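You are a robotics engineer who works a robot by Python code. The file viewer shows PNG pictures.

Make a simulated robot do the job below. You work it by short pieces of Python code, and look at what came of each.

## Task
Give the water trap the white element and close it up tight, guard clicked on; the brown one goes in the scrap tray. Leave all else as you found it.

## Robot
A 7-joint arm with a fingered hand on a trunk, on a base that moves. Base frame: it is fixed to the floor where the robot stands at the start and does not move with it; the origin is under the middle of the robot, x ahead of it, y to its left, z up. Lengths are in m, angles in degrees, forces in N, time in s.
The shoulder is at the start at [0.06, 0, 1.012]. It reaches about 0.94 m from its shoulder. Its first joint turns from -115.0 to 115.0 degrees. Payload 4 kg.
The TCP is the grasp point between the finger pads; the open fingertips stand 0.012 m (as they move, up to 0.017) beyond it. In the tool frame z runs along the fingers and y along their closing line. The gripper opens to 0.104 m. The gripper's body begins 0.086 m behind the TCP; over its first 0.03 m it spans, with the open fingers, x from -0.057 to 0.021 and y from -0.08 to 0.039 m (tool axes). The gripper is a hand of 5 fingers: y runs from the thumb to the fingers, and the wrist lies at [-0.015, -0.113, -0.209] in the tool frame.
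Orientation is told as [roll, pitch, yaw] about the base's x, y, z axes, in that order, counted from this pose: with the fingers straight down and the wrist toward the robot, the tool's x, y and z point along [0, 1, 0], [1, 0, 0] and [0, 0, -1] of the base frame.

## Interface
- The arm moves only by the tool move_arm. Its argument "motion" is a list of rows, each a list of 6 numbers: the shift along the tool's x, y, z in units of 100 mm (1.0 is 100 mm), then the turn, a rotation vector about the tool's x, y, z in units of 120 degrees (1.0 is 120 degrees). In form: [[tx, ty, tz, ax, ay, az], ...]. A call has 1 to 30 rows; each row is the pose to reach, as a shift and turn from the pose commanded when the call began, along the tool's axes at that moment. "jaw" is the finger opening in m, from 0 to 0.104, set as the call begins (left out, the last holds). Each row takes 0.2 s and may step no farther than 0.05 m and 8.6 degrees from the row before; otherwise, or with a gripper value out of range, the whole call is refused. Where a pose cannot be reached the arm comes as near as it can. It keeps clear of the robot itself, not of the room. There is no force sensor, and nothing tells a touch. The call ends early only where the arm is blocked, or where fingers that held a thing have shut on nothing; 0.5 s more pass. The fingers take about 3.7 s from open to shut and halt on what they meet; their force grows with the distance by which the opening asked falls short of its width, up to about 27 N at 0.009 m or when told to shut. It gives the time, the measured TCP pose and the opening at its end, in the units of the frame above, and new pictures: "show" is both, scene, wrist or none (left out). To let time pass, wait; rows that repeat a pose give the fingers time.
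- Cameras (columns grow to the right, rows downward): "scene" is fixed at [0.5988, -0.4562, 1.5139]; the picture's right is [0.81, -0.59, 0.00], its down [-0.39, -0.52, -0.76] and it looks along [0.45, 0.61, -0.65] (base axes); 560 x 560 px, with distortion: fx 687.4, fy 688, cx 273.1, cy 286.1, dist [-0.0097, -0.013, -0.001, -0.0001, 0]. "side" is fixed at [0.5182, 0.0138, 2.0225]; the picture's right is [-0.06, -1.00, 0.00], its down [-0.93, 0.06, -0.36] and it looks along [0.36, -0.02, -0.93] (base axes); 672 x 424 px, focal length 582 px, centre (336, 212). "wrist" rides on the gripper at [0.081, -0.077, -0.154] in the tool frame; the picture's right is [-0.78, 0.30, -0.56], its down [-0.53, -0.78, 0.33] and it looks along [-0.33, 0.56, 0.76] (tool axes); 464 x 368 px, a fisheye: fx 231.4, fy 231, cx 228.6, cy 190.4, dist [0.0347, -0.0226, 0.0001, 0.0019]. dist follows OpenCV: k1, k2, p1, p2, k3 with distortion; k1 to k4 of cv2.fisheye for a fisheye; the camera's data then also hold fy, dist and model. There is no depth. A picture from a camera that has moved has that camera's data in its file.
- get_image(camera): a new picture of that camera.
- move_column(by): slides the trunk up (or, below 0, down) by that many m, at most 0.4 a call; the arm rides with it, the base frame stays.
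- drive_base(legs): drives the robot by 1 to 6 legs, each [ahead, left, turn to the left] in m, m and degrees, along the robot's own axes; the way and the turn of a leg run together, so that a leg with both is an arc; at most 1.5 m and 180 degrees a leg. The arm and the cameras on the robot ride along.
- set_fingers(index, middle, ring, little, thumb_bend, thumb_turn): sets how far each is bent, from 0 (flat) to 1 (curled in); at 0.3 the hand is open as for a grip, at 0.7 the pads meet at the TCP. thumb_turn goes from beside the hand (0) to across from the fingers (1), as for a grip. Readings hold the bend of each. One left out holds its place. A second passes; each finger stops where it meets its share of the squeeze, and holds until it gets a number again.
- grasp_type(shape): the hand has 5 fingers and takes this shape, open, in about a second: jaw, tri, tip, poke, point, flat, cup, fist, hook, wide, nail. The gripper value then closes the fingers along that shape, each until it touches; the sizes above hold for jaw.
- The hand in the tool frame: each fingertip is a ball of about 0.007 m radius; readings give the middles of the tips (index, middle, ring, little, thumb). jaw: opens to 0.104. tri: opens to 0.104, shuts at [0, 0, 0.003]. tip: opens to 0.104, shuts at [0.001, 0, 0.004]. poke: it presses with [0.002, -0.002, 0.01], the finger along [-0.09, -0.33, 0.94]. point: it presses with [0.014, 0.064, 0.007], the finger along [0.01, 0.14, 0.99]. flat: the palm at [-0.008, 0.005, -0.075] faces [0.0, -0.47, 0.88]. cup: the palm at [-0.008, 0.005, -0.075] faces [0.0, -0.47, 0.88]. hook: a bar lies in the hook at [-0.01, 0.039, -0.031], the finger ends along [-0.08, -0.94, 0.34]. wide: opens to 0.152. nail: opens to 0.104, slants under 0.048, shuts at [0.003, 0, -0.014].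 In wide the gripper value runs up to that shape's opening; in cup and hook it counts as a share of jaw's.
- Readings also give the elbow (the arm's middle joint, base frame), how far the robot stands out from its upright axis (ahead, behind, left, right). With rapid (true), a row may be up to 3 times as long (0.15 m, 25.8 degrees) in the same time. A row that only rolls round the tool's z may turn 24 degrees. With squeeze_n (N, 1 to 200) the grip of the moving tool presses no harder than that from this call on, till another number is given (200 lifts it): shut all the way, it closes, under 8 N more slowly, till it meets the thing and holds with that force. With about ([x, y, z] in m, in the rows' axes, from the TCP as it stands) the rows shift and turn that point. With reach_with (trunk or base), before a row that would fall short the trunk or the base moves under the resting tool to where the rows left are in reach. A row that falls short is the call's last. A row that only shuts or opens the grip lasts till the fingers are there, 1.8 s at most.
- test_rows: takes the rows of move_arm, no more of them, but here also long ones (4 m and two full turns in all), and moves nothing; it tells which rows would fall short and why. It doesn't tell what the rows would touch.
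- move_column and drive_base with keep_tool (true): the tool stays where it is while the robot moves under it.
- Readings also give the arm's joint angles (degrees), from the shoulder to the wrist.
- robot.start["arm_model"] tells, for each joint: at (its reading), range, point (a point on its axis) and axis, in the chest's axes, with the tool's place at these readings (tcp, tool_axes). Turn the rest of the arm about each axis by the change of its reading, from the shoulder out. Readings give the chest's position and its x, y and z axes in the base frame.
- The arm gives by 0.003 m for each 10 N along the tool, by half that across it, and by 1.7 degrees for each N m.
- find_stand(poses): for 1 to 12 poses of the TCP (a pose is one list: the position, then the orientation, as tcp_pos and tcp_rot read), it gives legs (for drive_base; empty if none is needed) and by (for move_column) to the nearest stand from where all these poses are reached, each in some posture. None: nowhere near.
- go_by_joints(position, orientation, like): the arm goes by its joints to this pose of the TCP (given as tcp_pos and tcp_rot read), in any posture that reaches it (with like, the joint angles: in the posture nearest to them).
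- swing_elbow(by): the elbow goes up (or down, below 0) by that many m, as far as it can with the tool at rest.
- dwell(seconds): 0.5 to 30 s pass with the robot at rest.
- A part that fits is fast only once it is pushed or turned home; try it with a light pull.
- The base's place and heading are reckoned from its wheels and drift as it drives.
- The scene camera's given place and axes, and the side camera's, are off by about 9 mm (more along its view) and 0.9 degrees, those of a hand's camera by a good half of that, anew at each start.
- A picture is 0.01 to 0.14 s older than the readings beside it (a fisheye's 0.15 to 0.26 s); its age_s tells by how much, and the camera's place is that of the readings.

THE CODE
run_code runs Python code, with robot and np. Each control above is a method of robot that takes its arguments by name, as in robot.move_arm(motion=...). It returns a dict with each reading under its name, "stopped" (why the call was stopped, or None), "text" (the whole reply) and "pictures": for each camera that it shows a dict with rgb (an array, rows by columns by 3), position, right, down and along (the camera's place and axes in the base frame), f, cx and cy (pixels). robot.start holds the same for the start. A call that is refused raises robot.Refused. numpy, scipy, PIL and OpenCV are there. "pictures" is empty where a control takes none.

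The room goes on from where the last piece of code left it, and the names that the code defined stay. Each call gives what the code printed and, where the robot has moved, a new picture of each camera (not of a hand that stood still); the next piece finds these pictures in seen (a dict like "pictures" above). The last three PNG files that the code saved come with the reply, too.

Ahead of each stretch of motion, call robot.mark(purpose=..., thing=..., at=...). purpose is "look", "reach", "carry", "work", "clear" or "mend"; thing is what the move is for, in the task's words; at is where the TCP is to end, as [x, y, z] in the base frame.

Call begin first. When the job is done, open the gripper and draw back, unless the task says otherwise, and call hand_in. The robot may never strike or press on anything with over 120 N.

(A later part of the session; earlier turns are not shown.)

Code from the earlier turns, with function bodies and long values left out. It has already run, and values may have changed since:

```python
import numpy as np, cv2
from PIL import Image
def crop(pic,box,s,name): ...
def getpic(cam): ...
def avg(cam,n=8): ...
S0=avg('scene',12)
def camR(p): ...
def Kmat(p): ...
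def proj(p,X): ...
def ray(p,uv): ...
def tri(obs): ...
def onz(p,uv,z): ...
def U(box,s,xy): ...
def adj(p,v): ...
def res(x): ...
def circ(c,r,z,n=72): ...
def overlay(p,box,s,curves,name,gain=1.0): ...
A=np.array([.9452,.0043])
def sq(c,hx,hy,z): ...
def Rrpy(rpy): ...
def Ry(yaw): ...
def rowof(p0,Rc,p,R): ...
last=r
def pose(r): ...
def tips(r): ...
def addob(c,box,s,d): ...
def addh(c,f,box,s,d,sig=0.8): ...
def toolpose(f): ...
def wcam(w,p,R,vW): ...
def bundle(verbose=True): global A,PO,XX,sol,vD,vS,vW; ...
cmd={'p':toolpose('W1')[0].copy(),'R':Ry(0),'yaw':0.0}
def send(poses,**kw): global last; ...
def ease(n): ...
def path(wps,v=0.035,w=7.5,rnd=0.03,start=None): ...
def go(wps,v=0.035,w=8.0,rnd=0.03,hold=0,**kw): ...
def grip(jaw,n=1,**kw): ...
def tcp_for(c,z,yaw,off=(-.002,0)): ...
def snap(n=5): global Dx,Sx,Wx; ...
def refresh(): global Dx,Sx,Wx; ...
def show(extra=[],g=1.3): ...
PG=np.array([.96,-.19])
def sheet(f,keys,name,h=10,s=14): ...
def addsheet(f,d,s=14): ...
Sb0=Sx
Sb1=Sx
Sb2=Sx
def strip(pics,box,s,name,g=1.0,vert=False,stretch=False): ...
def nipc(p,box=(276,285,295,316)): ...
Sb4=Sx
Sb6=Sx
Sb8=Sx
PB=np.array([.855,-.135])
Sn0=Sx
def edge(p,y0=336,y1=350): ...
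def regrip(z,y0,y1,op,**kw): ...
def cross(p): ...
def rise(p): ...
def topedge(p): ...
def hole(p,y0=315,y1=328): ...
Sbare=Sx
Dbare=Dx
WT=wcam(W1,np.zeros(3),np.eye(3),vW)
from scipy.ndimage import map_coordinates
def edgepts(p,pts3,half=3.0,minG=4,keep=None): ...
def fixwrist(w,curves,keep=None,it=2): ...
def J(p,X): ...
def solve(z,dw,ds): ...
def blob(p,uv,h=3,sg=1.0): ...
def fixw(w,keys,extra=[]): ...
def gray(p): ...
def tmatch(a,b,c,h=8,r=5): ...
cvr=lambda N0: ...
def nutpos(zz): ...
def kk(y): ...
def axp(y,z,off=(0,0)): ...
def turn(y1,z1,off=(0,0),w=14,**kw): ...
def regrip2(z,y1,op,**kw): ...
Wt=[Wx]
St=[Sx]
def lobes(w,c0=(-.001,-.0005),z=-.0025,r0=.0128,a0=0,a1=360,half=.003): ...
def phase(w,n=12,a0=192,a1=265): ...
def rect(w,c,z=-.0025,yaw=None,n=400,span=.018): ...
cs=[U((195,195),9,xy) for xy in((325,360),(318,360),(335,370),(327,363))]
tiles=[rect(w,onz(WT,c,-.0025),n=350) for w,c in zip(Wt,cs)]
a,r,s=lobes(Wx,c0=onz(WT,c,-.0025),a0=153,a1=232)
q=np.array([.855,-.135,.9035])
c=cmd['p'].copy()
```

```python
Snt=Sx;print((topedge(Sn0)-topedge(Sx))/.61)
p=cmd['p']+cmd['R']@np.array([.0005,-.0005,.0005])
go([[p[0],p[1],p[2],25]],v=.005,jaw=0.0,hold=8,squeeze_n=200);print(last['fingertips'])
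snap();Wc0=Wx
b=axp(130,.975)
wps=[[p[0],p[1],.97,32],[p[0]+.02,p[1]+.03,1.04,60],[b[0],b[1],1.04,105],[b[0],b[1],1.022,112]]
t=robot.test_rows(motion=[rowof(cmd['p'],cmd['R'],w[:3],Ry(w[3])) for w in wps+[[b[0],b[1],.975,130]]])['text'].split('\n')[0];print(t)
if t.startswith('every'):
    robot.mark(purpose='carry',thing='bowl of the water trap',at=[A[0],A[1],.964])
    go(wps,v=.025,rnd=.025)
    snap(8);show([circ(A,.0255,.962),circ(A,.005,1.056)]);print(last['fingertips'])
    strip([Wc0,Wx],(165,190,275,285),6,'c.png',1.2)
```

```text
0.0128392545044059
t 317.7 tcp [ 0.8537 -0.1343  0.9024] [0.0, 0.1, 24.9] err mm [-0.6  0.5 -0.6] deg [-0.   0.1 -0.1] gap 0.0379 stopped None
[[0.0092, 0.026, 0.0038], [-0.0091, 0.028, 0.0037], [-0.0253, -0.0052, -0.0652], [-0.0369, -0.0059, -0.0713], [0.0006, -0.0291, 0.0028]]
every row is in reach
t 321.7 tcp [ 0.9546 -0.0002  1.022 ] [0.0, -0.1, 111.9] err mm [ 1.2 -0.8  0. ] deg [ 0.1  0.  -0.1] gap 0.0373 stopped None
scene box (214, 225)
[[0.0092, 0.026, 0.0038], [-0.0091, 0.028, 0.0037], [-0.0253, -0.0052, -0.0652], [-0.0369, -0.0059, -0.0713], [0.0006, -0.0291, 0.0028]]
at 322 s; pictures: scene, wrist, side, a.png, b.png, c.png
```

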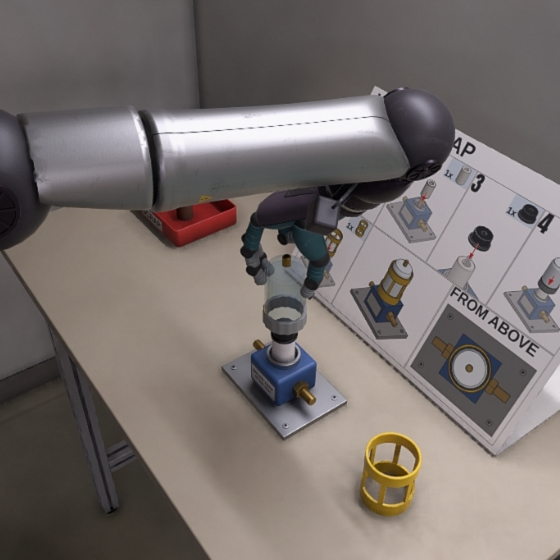

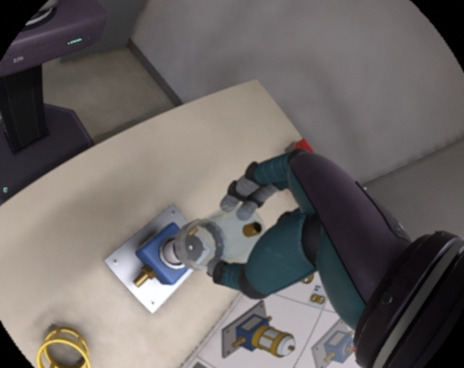

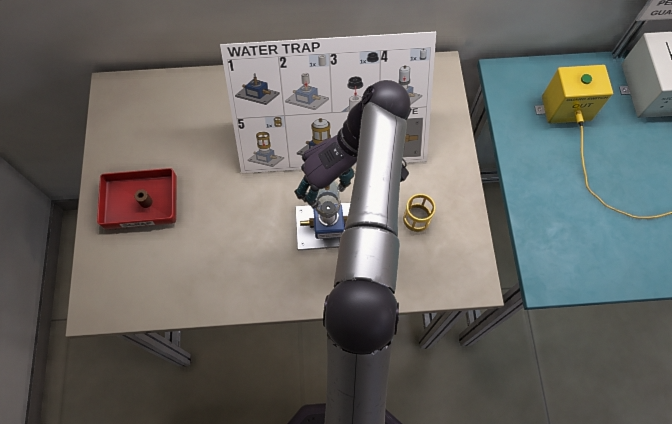

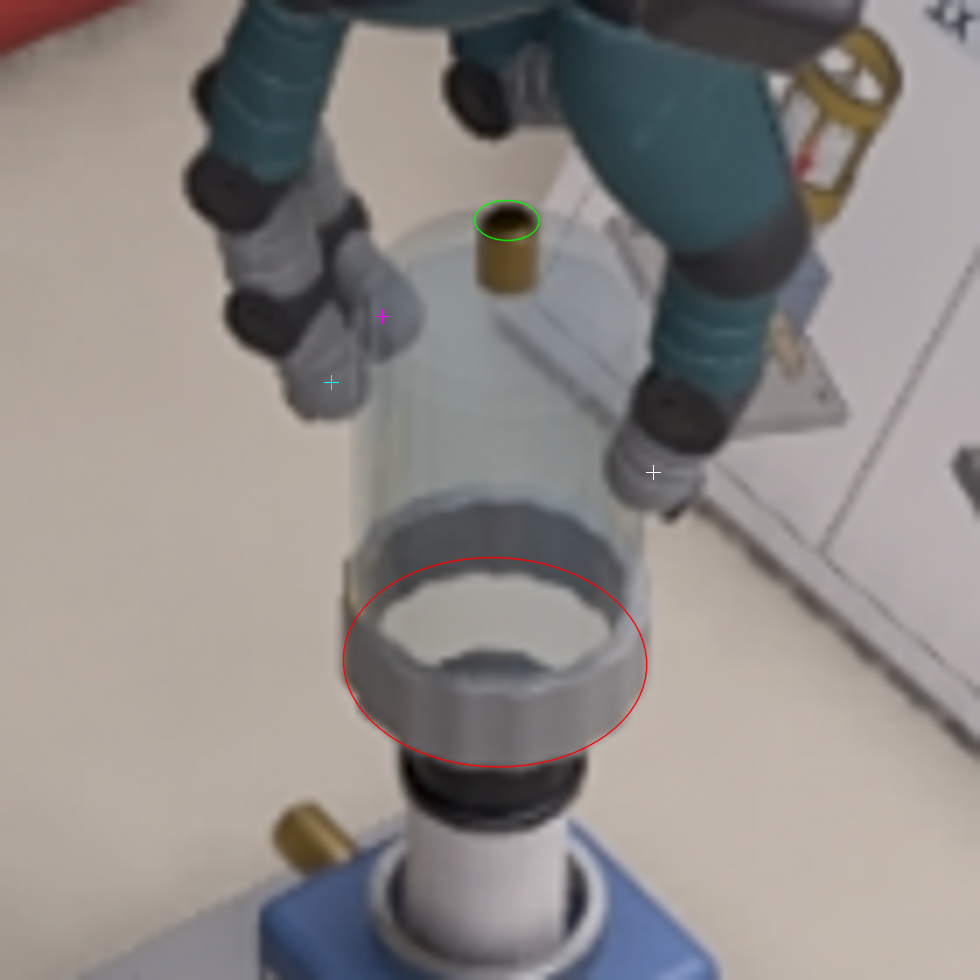

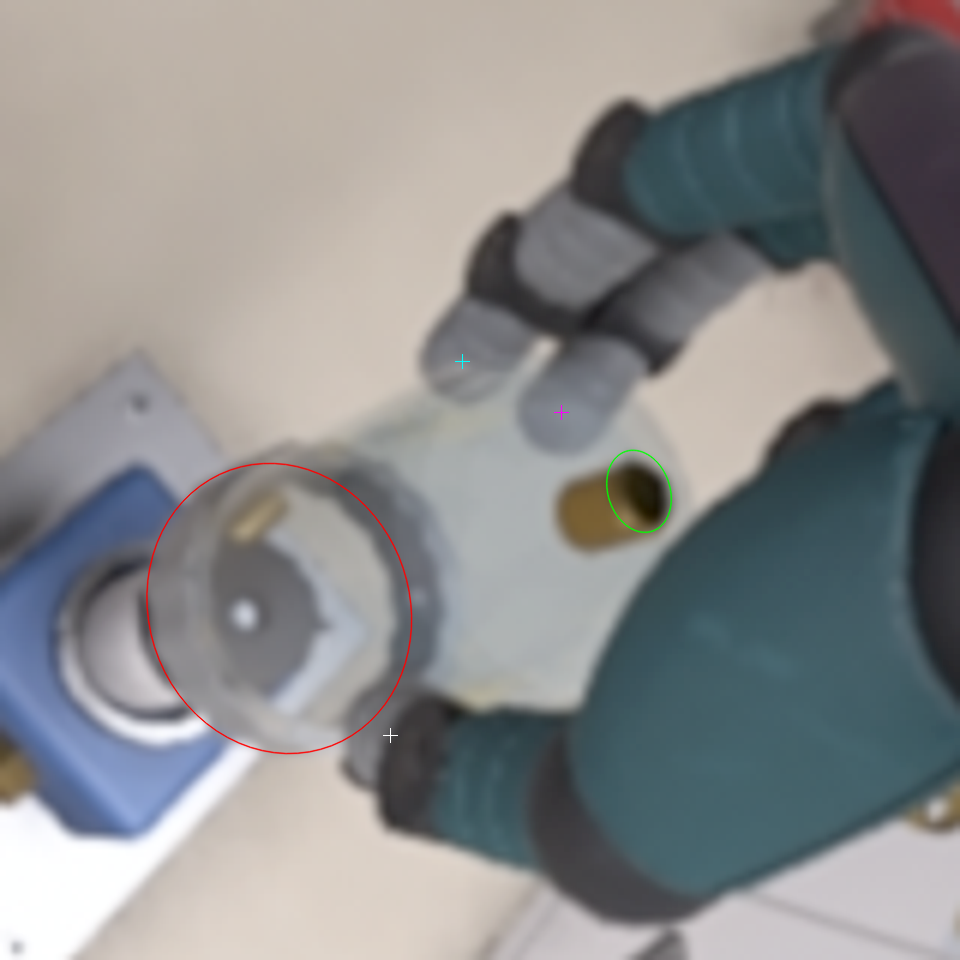

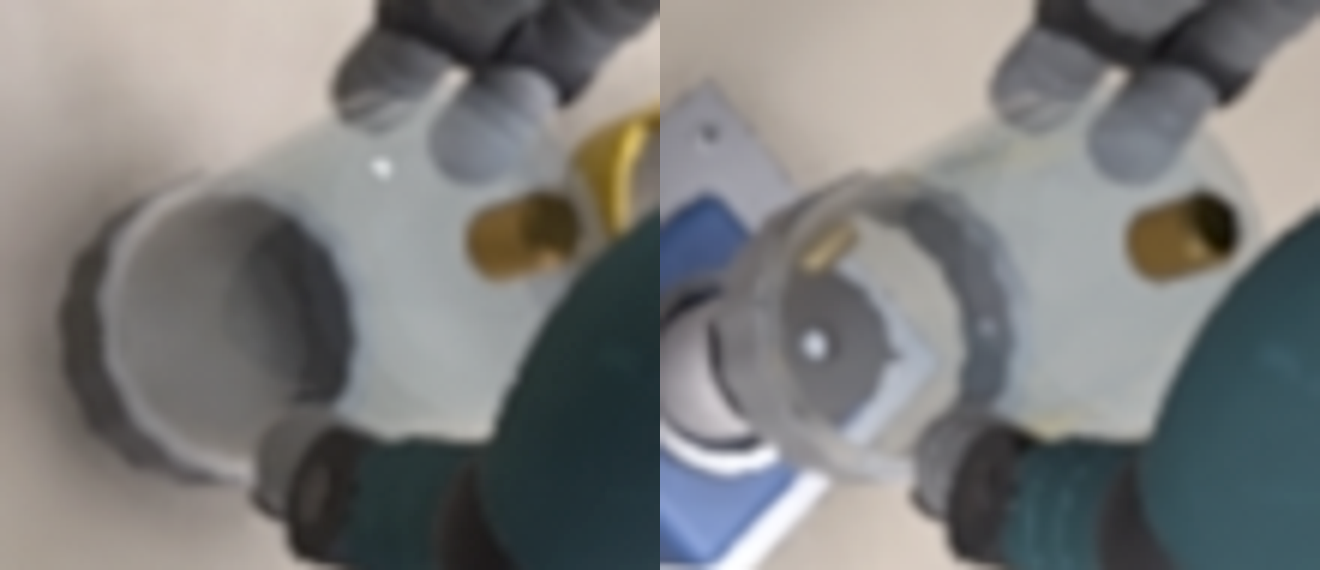

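```python
go([[b[0],b[1],.969,130]],v=.012)
snap(8);print(last['fingertips'])
wf=fixw(Wx,['scrNL','scrNR','scrFR'])
def bv(z): return [circ(A,.0255,z),circ(A,.0045,z+.0945),circ(A,.0255,z+.013)]
overlay(Sx,(252,280,318,378),11,bv(.909),'a.png',1.2);overlay(wf,(165,195,275,285),10,bv(.909),'b.png',1.2)
overlay(Sb8,(252,280,318,378),11,bv(.9018),'c.png',1.2)
```

```text
t 323.3 tcp [0.9542 0.0006 0.9677] [0.3, -0.1, 129.9] err mm [ 0.8  0.  -1.3] deg [-0.1  0.3 -0.1] gap 0.0373 stopped None
[[0.0092, 0.026, 0.0038], [-0.0091, 0.028, 0.0037], [-0.0253, -0.0052, -0.0652], [-0.0369, -0.0059, -0.0713], [0.0006, -0.0291, 0.0028]]
fix [ 0.05  0.88  0.14  0.59  0.03 -0.79] [ 0.9  0.8 -0.4 -0.1  0.  -0.8]
at 323 s; pictures: scene, wrist, side, a.png, b.png, c.png
```

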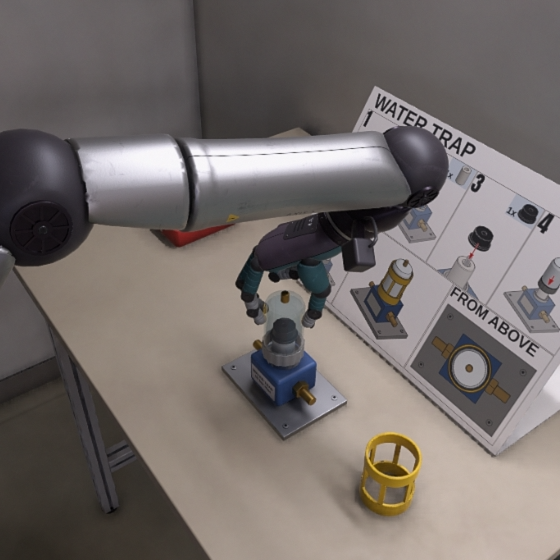

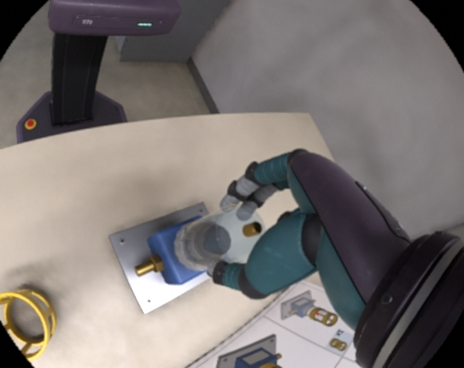

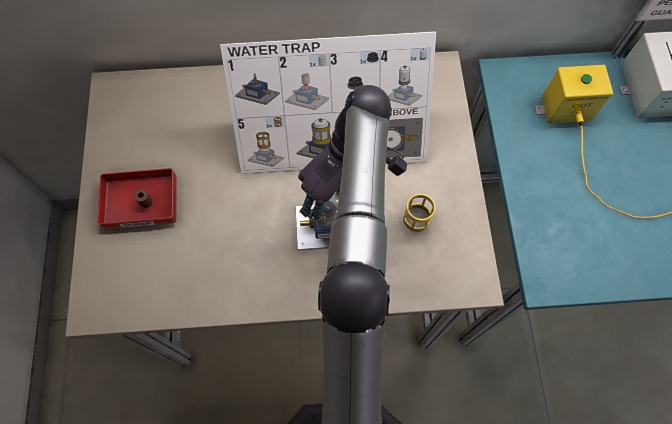

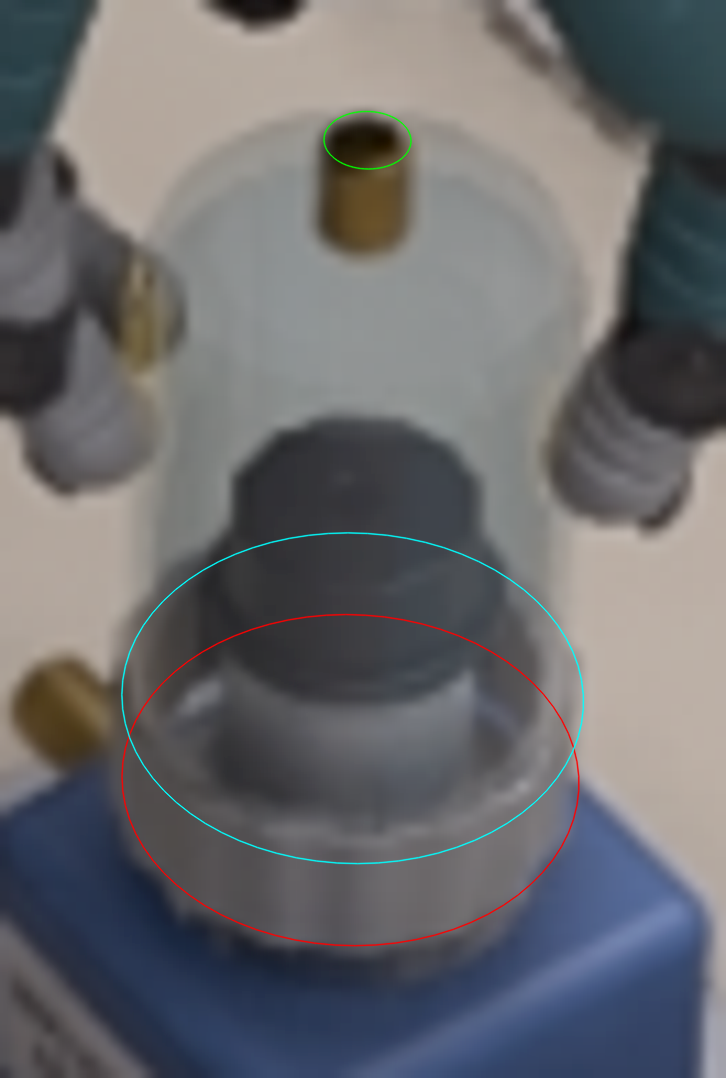

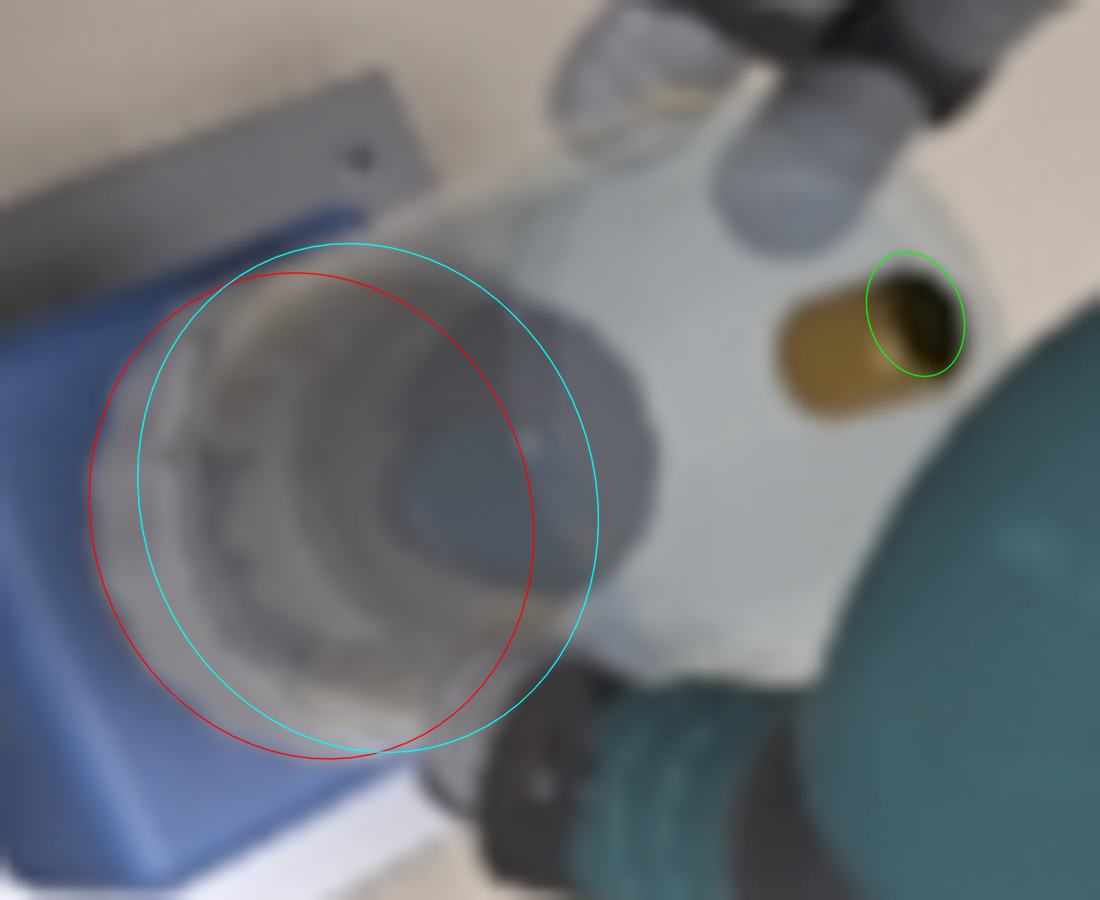

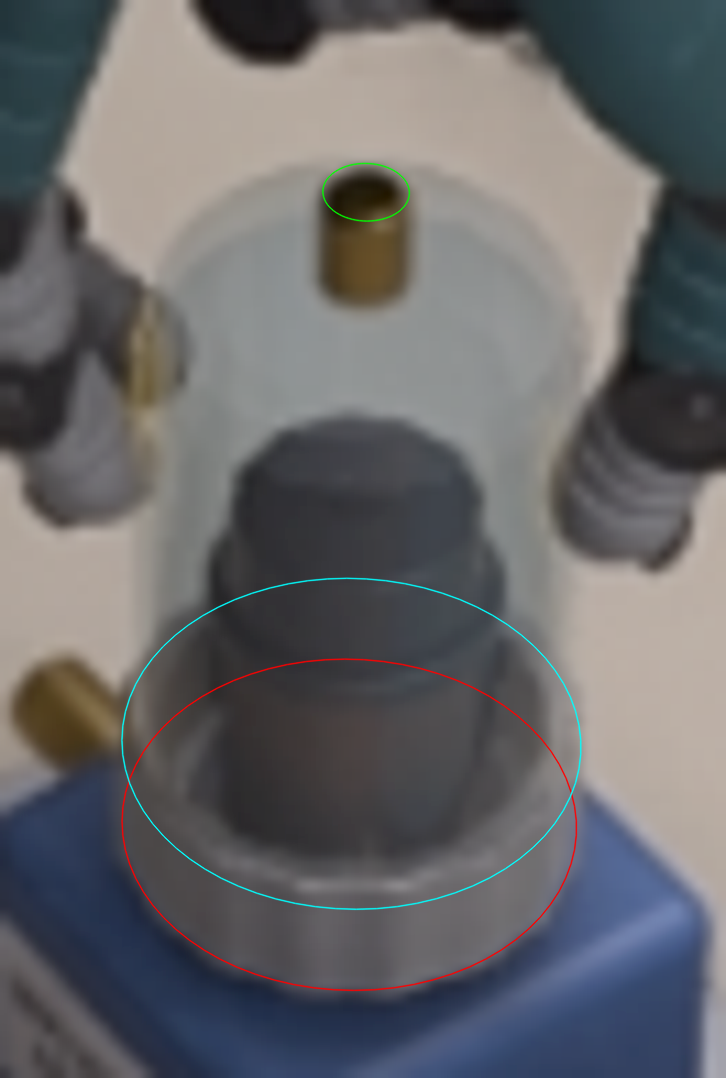

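```python
def bowlh(p):
    """rise of the bowl over its first seat, mm, from the nipple's lower edge (hand at yaw 130)"""
    a=p['rgb'][295:316,283:287].astype(float).mean(1); d=a[:,2]; hi=d[-3:].mean(); i=np.where(d<hi*.45)[0][-1]; lo=d[i-2]; h=(hi+lo)/2
    i=np.where(d<h)[0][-1]; return 295+i+(h-d[i])/(d[i+1]-d[i])
hb=[bowlh(p) for p in (Sb2,Sb4,Sb6,Sb8)];fb=np.polyfit(hb,[240,480,730,985],1);print(hb,np.polyval(fb,hb))
go([[b[0]+.0004,b[1]-.0003,.9675,130],[b[0]+.0004,b[1]-.0003,.9615,130]],v=.003,rnd=.001)
snap();Sc1=Sx;print(np.polyval(fb,bowlh(Sx)))
robot.mark(purpose='work',thing='bowl of the water trap',at=[A[0],A[1],.960])
offB=(-.0008,-.0004)
turn(-10,.9605,offB,w=10)
snap();Sc2=Sx;print(last['fingertips'])
strip([Sb8,Sc1,Sc2],(255,348,315,376),14,'c.png',vert=True,stretch=True)
```

```text
[np.float64(309.4123414071511), np.float64(308.60555555555555), np.float64(308.0285204991087), np.float64(307.42703533026116)] [214.5931 519.1974 737.0586 964.151 ]
t 324.6 tcp [0.9539 0.0002 0.9643] [0.1, 0.1, 129.9] err mm [ 0.1 -0.1  2.8] deg [-0.1  0.  -0.1] gap 0.0377 stopped None
2568.648664547989
t 328.9 tcp [0.9542 0.0039 0.9635] [0.1, -0.2, -10.0] err mm [-0.4  2.5  3. ] deg [ 0.1 -0.2  0. ] gap 0.037 stopped None
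[[0.0092, 0.026, 0.0038], [-0.0091, 0.028, 0.0037], [-0.0253, -0.0052, -0.0652], [-0.0369, -0.0059, -0.0713], [-0.0017, -0.0289, 0.0027]]
at 329 s; pictures: scene, wrist, side, c.png
```

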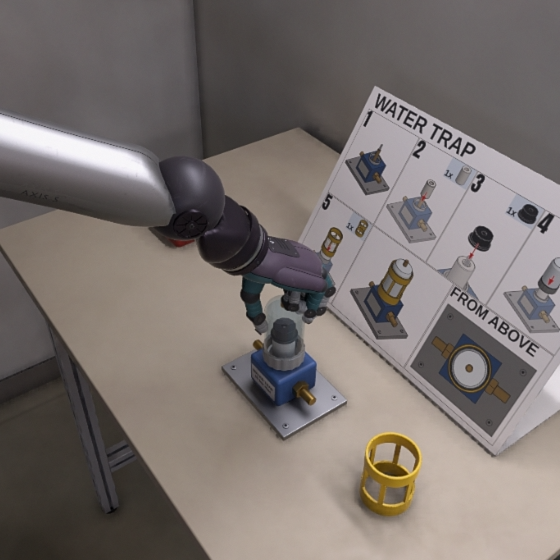

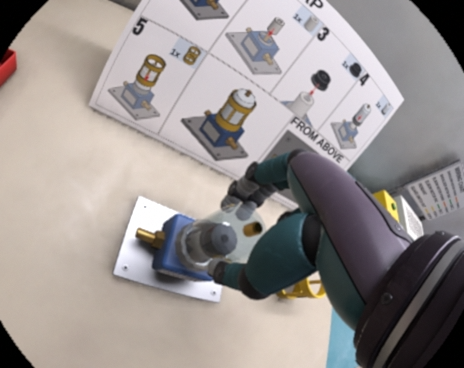

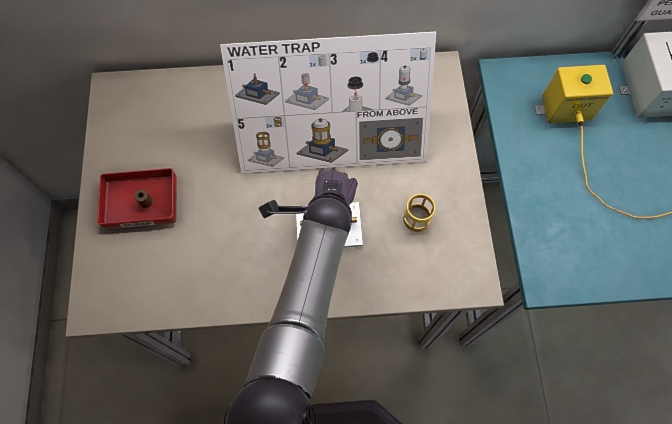

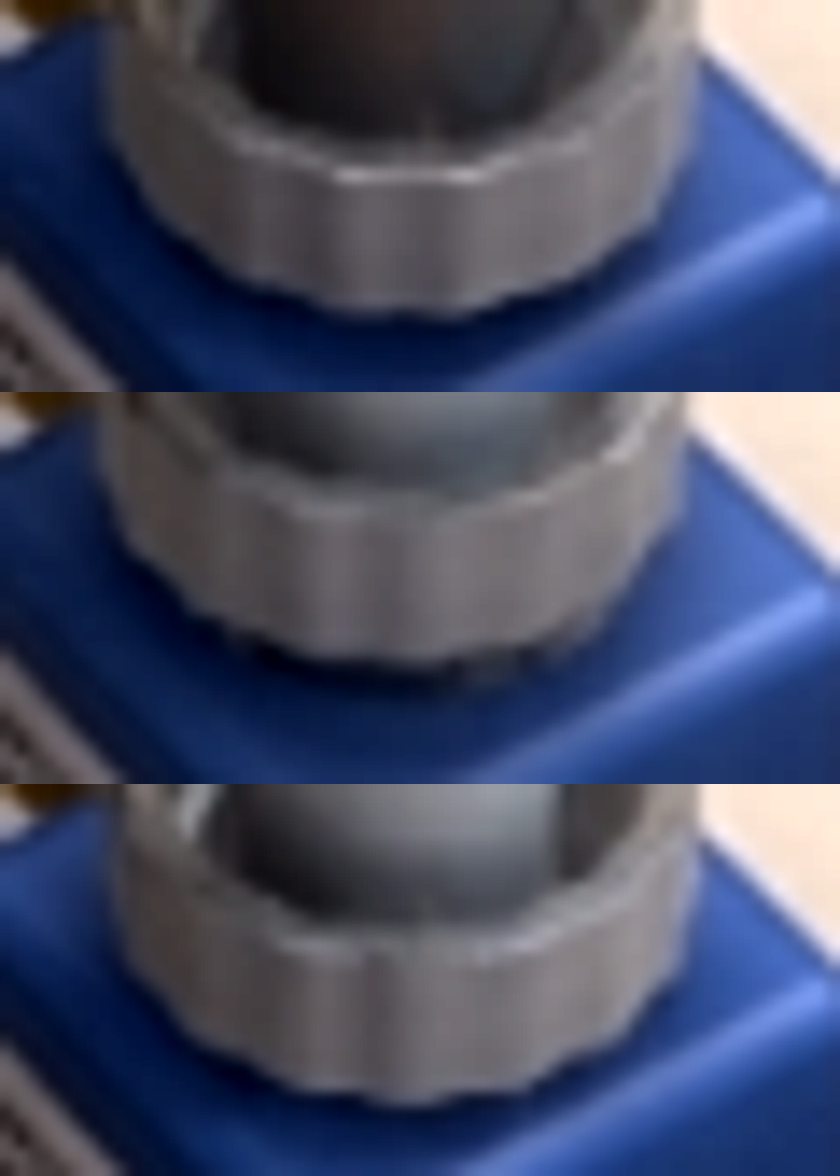

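```python
turn(-125,.961,offB); tb=255
So=regrip2(.962,130,.062); print(tb,'left',np.polyval(fb,bowlh(So))); Sbs=[So]
turn(-125,.9607); tb+=255
So=regrip2(.961,130,.062); print(tb,'left',np.polyval(fb,bowlh(So))); Sbs.append(So)
strip([S0,Sb6,Sb8]+Sbs,(273,290,297,318),12,'b.png');print(last['joint angles'],last['elbow'])
```

```text
t 331.7 tcp [ 0.957  -0.0002  0.9614] [0.1, -0.1, -125.6] err mm [ 1.4 -0.8  0.4] deg [-0.1 -0.  -0.6] gap 0.0368 stopped None
t 333.6 tcp [0.9564 0.0024 0.962 ] [0.0, -0.3, -125.3] err mm [1.2 1.  0. ] deg [-0.2  0.2 -0.3] gap 0.0622 stopped None
t 337.3 tcp [0.9545 0.0006 0.9606] [0.0, 0.1, 129.9] err mm [ 1.1  0.  -1.4] deg [-0.1 -0.1 -0.1] gap 0.0622 stopped None
t 339.1 tcp [0.9544 0.0015 0.9599] [0.1, 0.1, 129.7] err mm [ 1.   0.9 -2.1] deg [-0.1  0.  -0.3] gap 0.0365 stopped None
 tips [[0.0104, 0.0264, 0.0034], [-0.0089, 0.027, 0.0036], [-0.0232, -0.0068, -0.0613], [-0.036, -0.0079, -0.0669], [0.0005, -0.0304, 0.0038]] bend [0.55, 0.55, 0.99, 1.0, 0.55, 1.0]
255 left 845.0750165923382
t 344.4 tcp [ 0.9556 -0.0005  0.9588] [0.2, -0.5, -125.4] err mm [ 0.4 -1.9 -1.9] deg [-0.5  0.1 -0.4] gap 0.0369 stopped None
t 346.5 tcp [0.955  0.0018 0.9608] [0.1, -0.3, -125.2] err mm [-0.2  0.4 -0.2] deg [-0.3  0.1 -0.2] gap 0.0627 stopped None
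t 350.2 tcp [0.9541 0.0013 0.961 ] [0.0, 0.1, 129.9] err mm [0.7 0.7 0. ] deg [-0.1 -0.1 -0.1] gap 0.0627 stopped None
t 352.1 tcp [0.954  0.001  0.9605] [0.0, 0.1, 129.6] err mm [ 0.6  0.4 -0.5] deg [-0.1 -0.1 -0.4] gap 0.0368 stopped None
 tips [[0.0092, 0.0253, 0.0034], [-0.0103, 0.0259, 0.004], [-0.024, -0.0068, -0.0603], [-0.0366, -0.0085, -0.0668], [0.0005, -0.03, 0.0031]] bend [0.56, 0.56, 0.99, 1.0, 0.55, 1.0]
510 left 573.033592161577
[6.7, 49.1, -1.2, 52.6, 25.9, 105.7, -136.6] [0.6958, -0.0309, 1.2444]
at 352 s; pictures: scene, wrist, side, b.png
```

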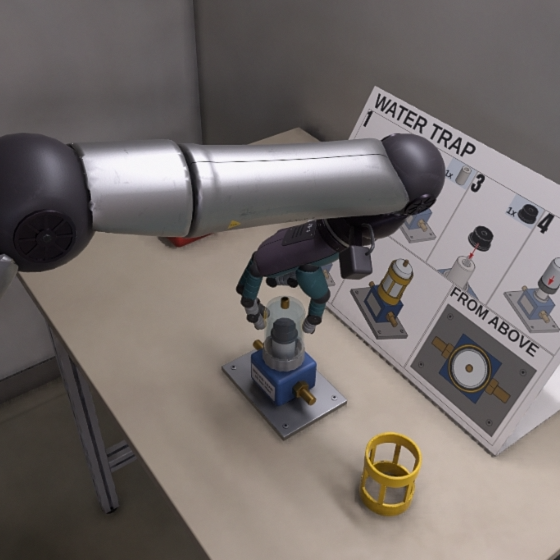

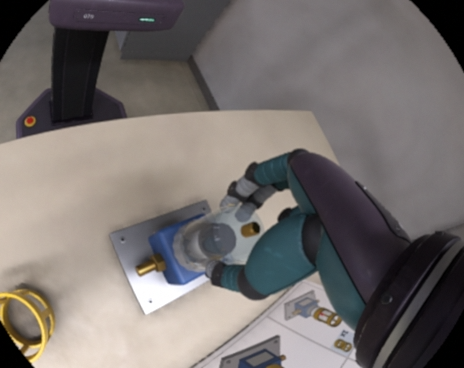

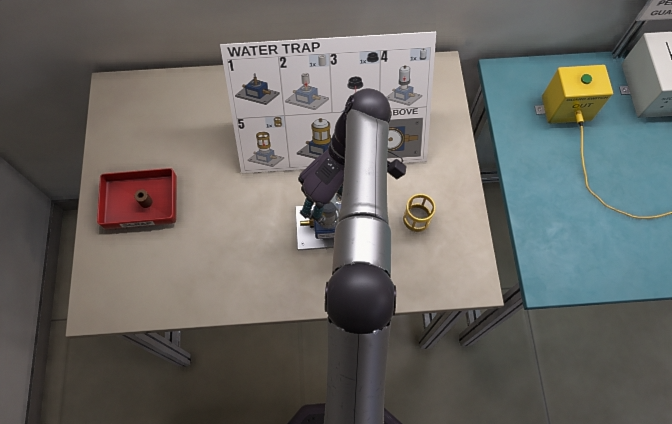

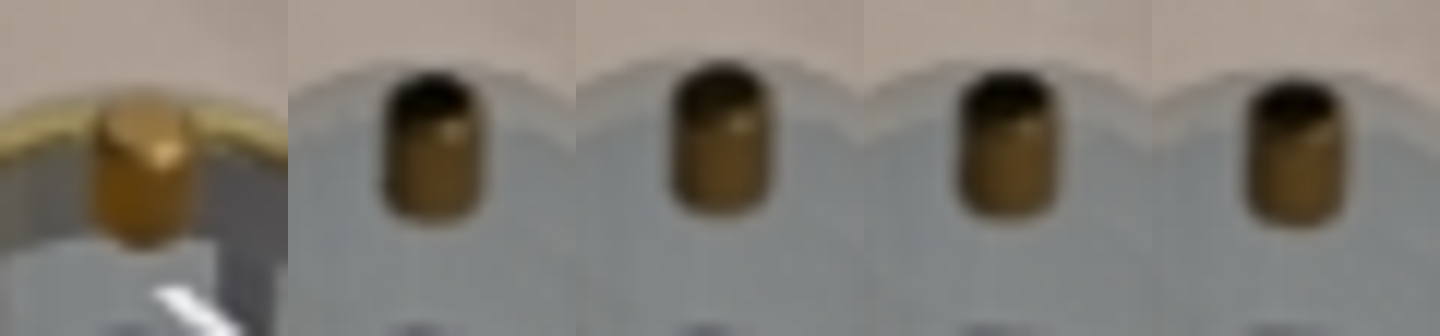

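```python
robot.mark(purpose='work',thing='bowl of the water trap',at=[A[0],A[1],.958])
turn(-125,.9597); tb+=255
So=regrip2(.9598,130,.062); print(tb,'left',np.polyval(fb,bowlh(So))); Sbs.append(So)
turn(-125,.9585); tb+=255; print(last['fingertips'])
So=regrip2(.9585,130,.062); print(tb,'left',np.polyval(fb,bowlh(So))); Sbs.append(So)
snap(8);Wd=[Wx];Sd=[Sx]
strip([S0,Sb2]+Sbs[-2:],(273,290,297,318),12,'b.png')
strip([Sb0,So,Sx],(255,350,315,378),14,'c.png',vert=True,stretch=True)
```

```text
t 357.6 tcp [0.9561 0.     0.959 ] [0.3, -0.6, -125.7] err mm [ 0.9 -1.4 -0.7] deg [-0.7  0.1 -0.7] gap 0.0356 stopped None
t 359.6 tcp [0.9549 0.0018 0.9586] [0.2, -0.3, -125.3] err mm [-0.3  0.4 -1.2] deg [-0.4  0.  -0.3] gap 0.0624 stopped None
t 363.3 tcp [ 0.955  -0.0008  0.9571] [0.2, 0.0, 129.9] err mm [ 1.6 -1.4 -2.7] deg [-0.1  0.2 -0.1] gap 0.0624 stopped None
t 365.1 tcp [0.9543 0.0005 0.9586] [0.3, 0.0, 129.7] err mm [ 0.9 -0.1 -1.2] deg [-0.2  0.2 -0.3] gap 0.0371 stopped None
 tips [[0.0102, 0.0257, 0.0041], [-0.0086, 0.0282, 0.0037], [-0.0249, -0.0066, -0.0623], [-0.0362, -0.0068, -0.0682], [0.0001, -0.029, 0.0022]] bend [0.55, 0.54, 0.99, 1.0, 0.55, 1.0]
765 left 261.82265188843303
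t 370.5 tcp [0.9558 0.0016 0.9573] [0.2, -0.3, -125.5] err mm [ 0.6  0.2 -1.2] deg [-0.4  0.  -0.5] gap 0.0363 stopped None
[[0.0097, 0.0272, 0.0037], [-0.009, 0.0274, 0.0042], [-0.0247, -0.0035, -0.0659], [-0.0367, -0.0058, -0.0696], [0.0012, -0.0278, 0.0032]]
t 372.4 tcp [0.9567 0.0033 0.9573] [-0.2, 0.1, -125.0] err mm [ 1.5  1.9 -1.2] deg [0.2 0.1 0. ] gap 0.0628 stopped None
t 376.0 tcp [ 0.9534 -0.0004  0.9591] [0.1, 0.1, 130.0] err mm [-0.  -1.   0.6] deg [-0.1  0.  -0. ] gap 0.0628 stopped None
t 377.8 tcp [ 0.9537 -0.0004  0.9586] [0.2, 0.1, 129.7] err mm [ 0.3 -1.   0.1] deg [-0.2  0.1 -0.3] gap 0.0361 stopped None
 tips [[0.0086, 0.026, 0.0041], [-0.008, 0.026, 0.0044], [-0.0247, -0.007, -0.0606], [-0.0359, -0.0071, -0.0665], [0.0002, -0.0298, 0.0032]] bend [0.55, 0.55, 0.99, 1.0, 0.55, 1.0]
1020 left -1.9161064053478185
at 378 s; pictures: scene, wrist, side, b.png, c.png
```

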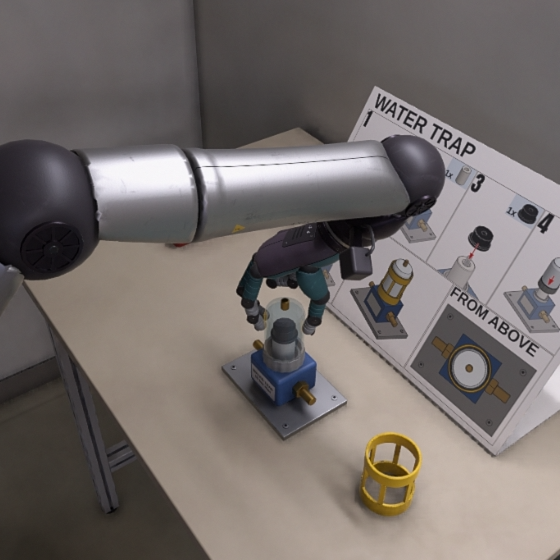

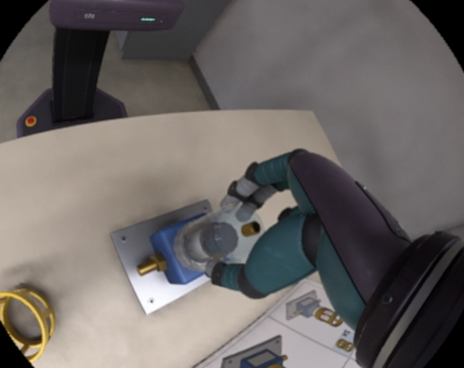

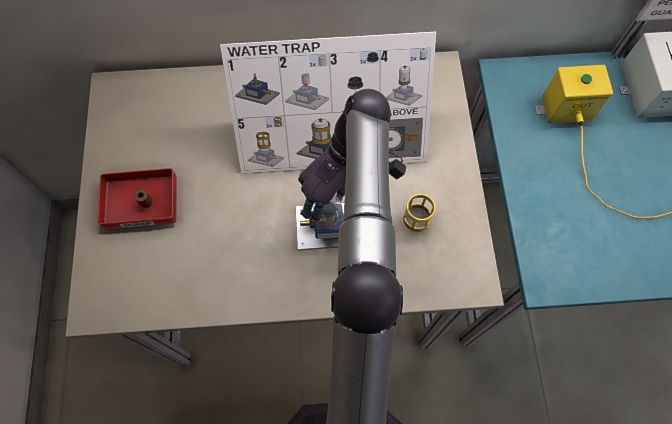

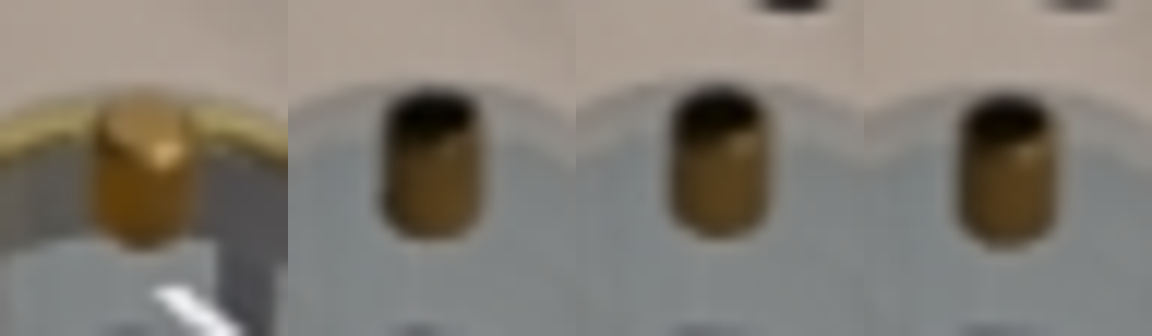

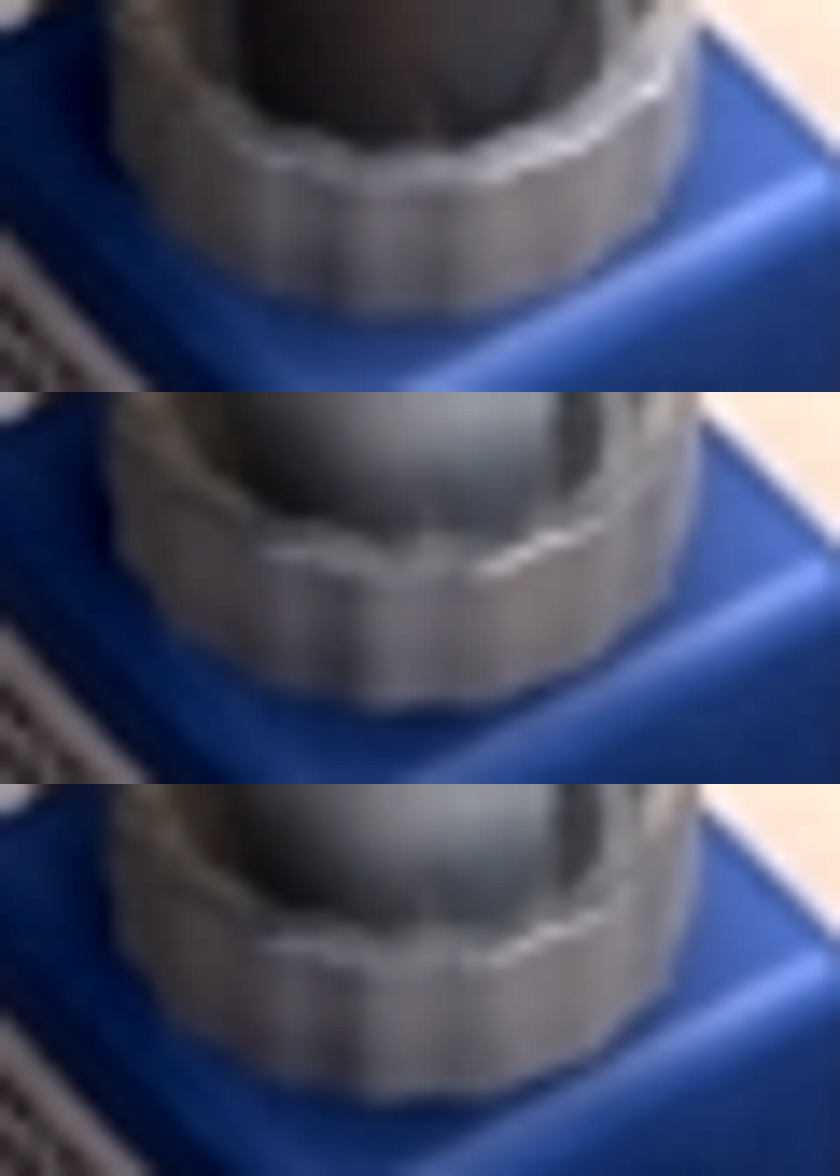

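```python
def rib(p,n=14):
    a0=np.degrees(np.arctan2(*(p['position'][:2]-A)[::-1])); an=np.radians(a0+np.arange(-42,43,1.5)); g=p['rgb'].astype(float).mean(2); pr=0
    for z in np.arange(.902,.912,.001):
        uv=proj(p,np.c_[A[0]+.025*np.cos(an),A[1]+.025*np.sin(an),np.full(len(an),z)]); pr=pr+map_coordinates(g,[uv[:,1],uv[:,0]],order=3)/10
    t=an-an.mean(); M=np.c_[t**0,t,t**2,t**3,np.cos(n*an),np.sin(n*an)]; x,res,_,_=np.linalg.lstsq(M,pr,rcond=None)
    return round(float(np.degrees(np.arctan2(x[5],x[4]))/n),1),round(float(np.hypot(x[4],x[5])),1),res.round(0)
print([rib(Sx,n) for n in (12,13,14,15,16)]); print('orig',rib(Sb0),rib(Sb1),rib(Sb2))
ph=[rib(Sx)[0]];per=360/14
for k in range(4):
    turn(cmd['yaw']-38.6,.958,w=7); snap(); Sd.append(Sx);Wd.append(Wx); ph.append(rib(Sx)[0])
    d=(ph[-1]-ph[-2]+per/2)%per-per/2; print('rib',rib(Sx),'change',round(d,1),last['fingertips'])
    if abs(d)<8 or last['stopped'] or last['tcp_rot'][2]-cmd['yaw']>.8: break
strip(Sd[-3:],(255,350,315,378),14,'c.png',vert=True,stretch=True)
```

```text
[(-5.3, 3.0, array([629.])), (12.6, 3.7, array([483.])), (2.3, 4.6, array([296.])), (-6.5, 5.2, array([161.])), (8.4, 4.9, array([208.]))]
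orig (-1.5, 5.2, array([260.])) (-6.6, 4.7, array([238.])) (-9.6, 4.4, array([220.]))
t 380.0 tcp [0.9539 0.0007 0.9579] [0.3, 0.1, 91.4] err mm [ 0.3  0.1 -0.1] deg [-0.1  0.3 -0. ] gap 0.0361 stopped None
rib (11.9, 5.3, array([308.])) change 9.6 [[0.0086, 0.026, 0.0041], [-0.0084, 0.0273, 0.0049], [-0.0244, -0.0038, -0.0658], [-0.0375, -0.0056, -0.0693], [0.0003, -0.0307, 0.0033]]
t 382.0 tcp [0.9534 0.0038 0.9574] [0.3, 0.0, 54.0] err mm [-0.4  3.2 -0.6] deg [0.2 0.2 1.2] gap 0.0331 stopped None
rib (8.6, 4.5, array([353.])) change -3.3 [[0.01, 0.0236, 0.0043], [-0.0084, 0.0273, 0.0049], [-0.0244, -0.0038, -0.0658], [-0.0375, -0.0056, -0.0693], [-0.0058, -0.0298, 0.003]]
at 382 s; pictures: scene, wrist, side, c.png
```

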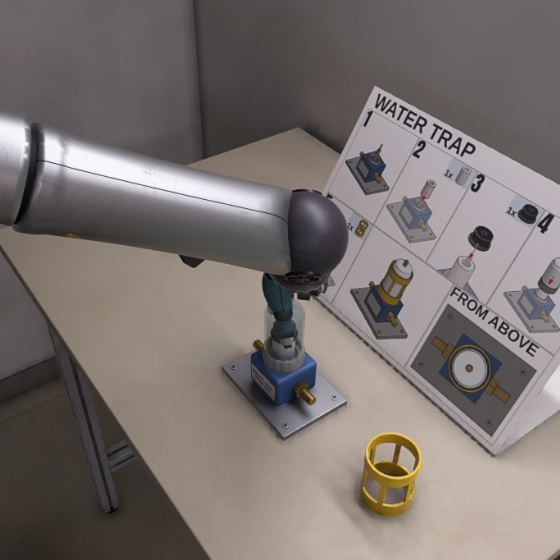

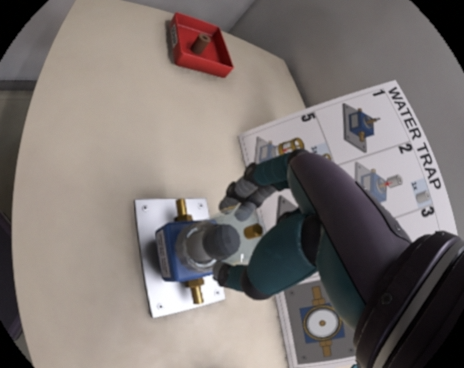

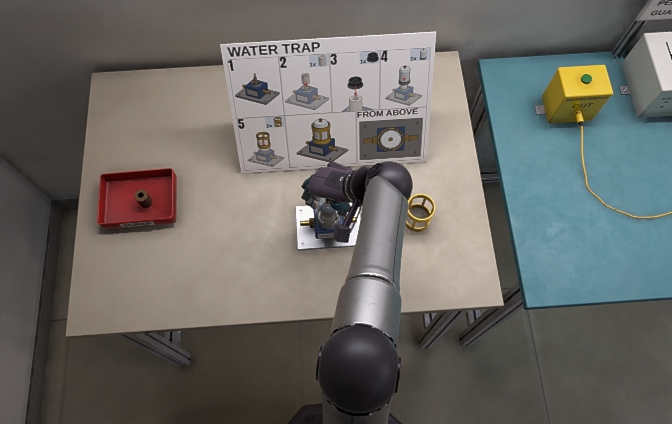

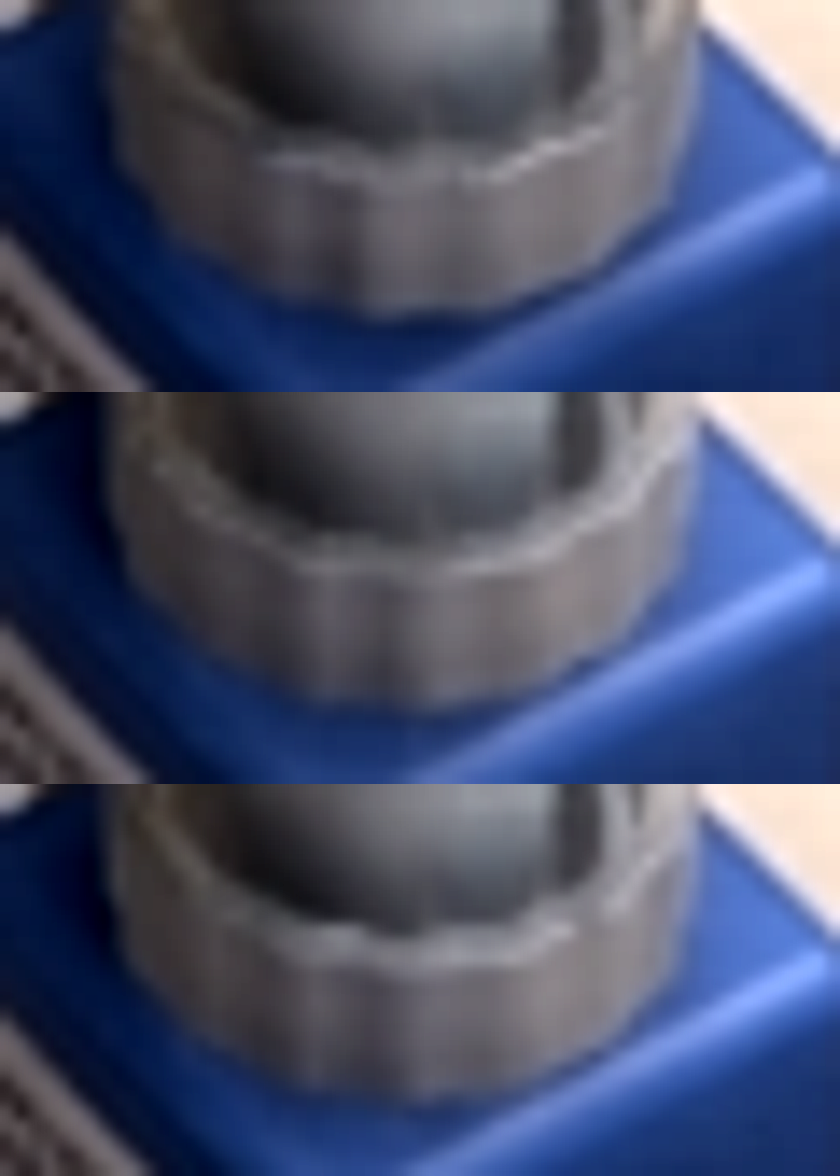

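```python
turn(cmd['yaw']-11,.958,w=4); snap(); Sd.append(Sx); print(rib(Sd[-2]),rib(Sx),last['fingertips'])
strip(Sd[-2:],(255,350,315,378),14,'c.png',vert=True,stretch=True)
```

```text
t 383.3 tcp [0.9519 0.006  0.9571] [0.2, -0.2, 44.0] err mm [-1.9  5.3 -0.9] deg [ 0.3 -0.   2.2] gap 0.0326 stopped None
(8.6, 4.5, array([353.])) (8.8, 4.3, array([338.])) [[0.0092, 0.0217, 0.0042], [-0.0073, 0.0277, 0.0052], [-0.0244, -0.0038, -0.0658], [-0.0375, -0.0056, -0.0693], [-0.0052, -0.0298, 0.003]]
at 383 s; pictures: scene, wrist, side, c.png
```

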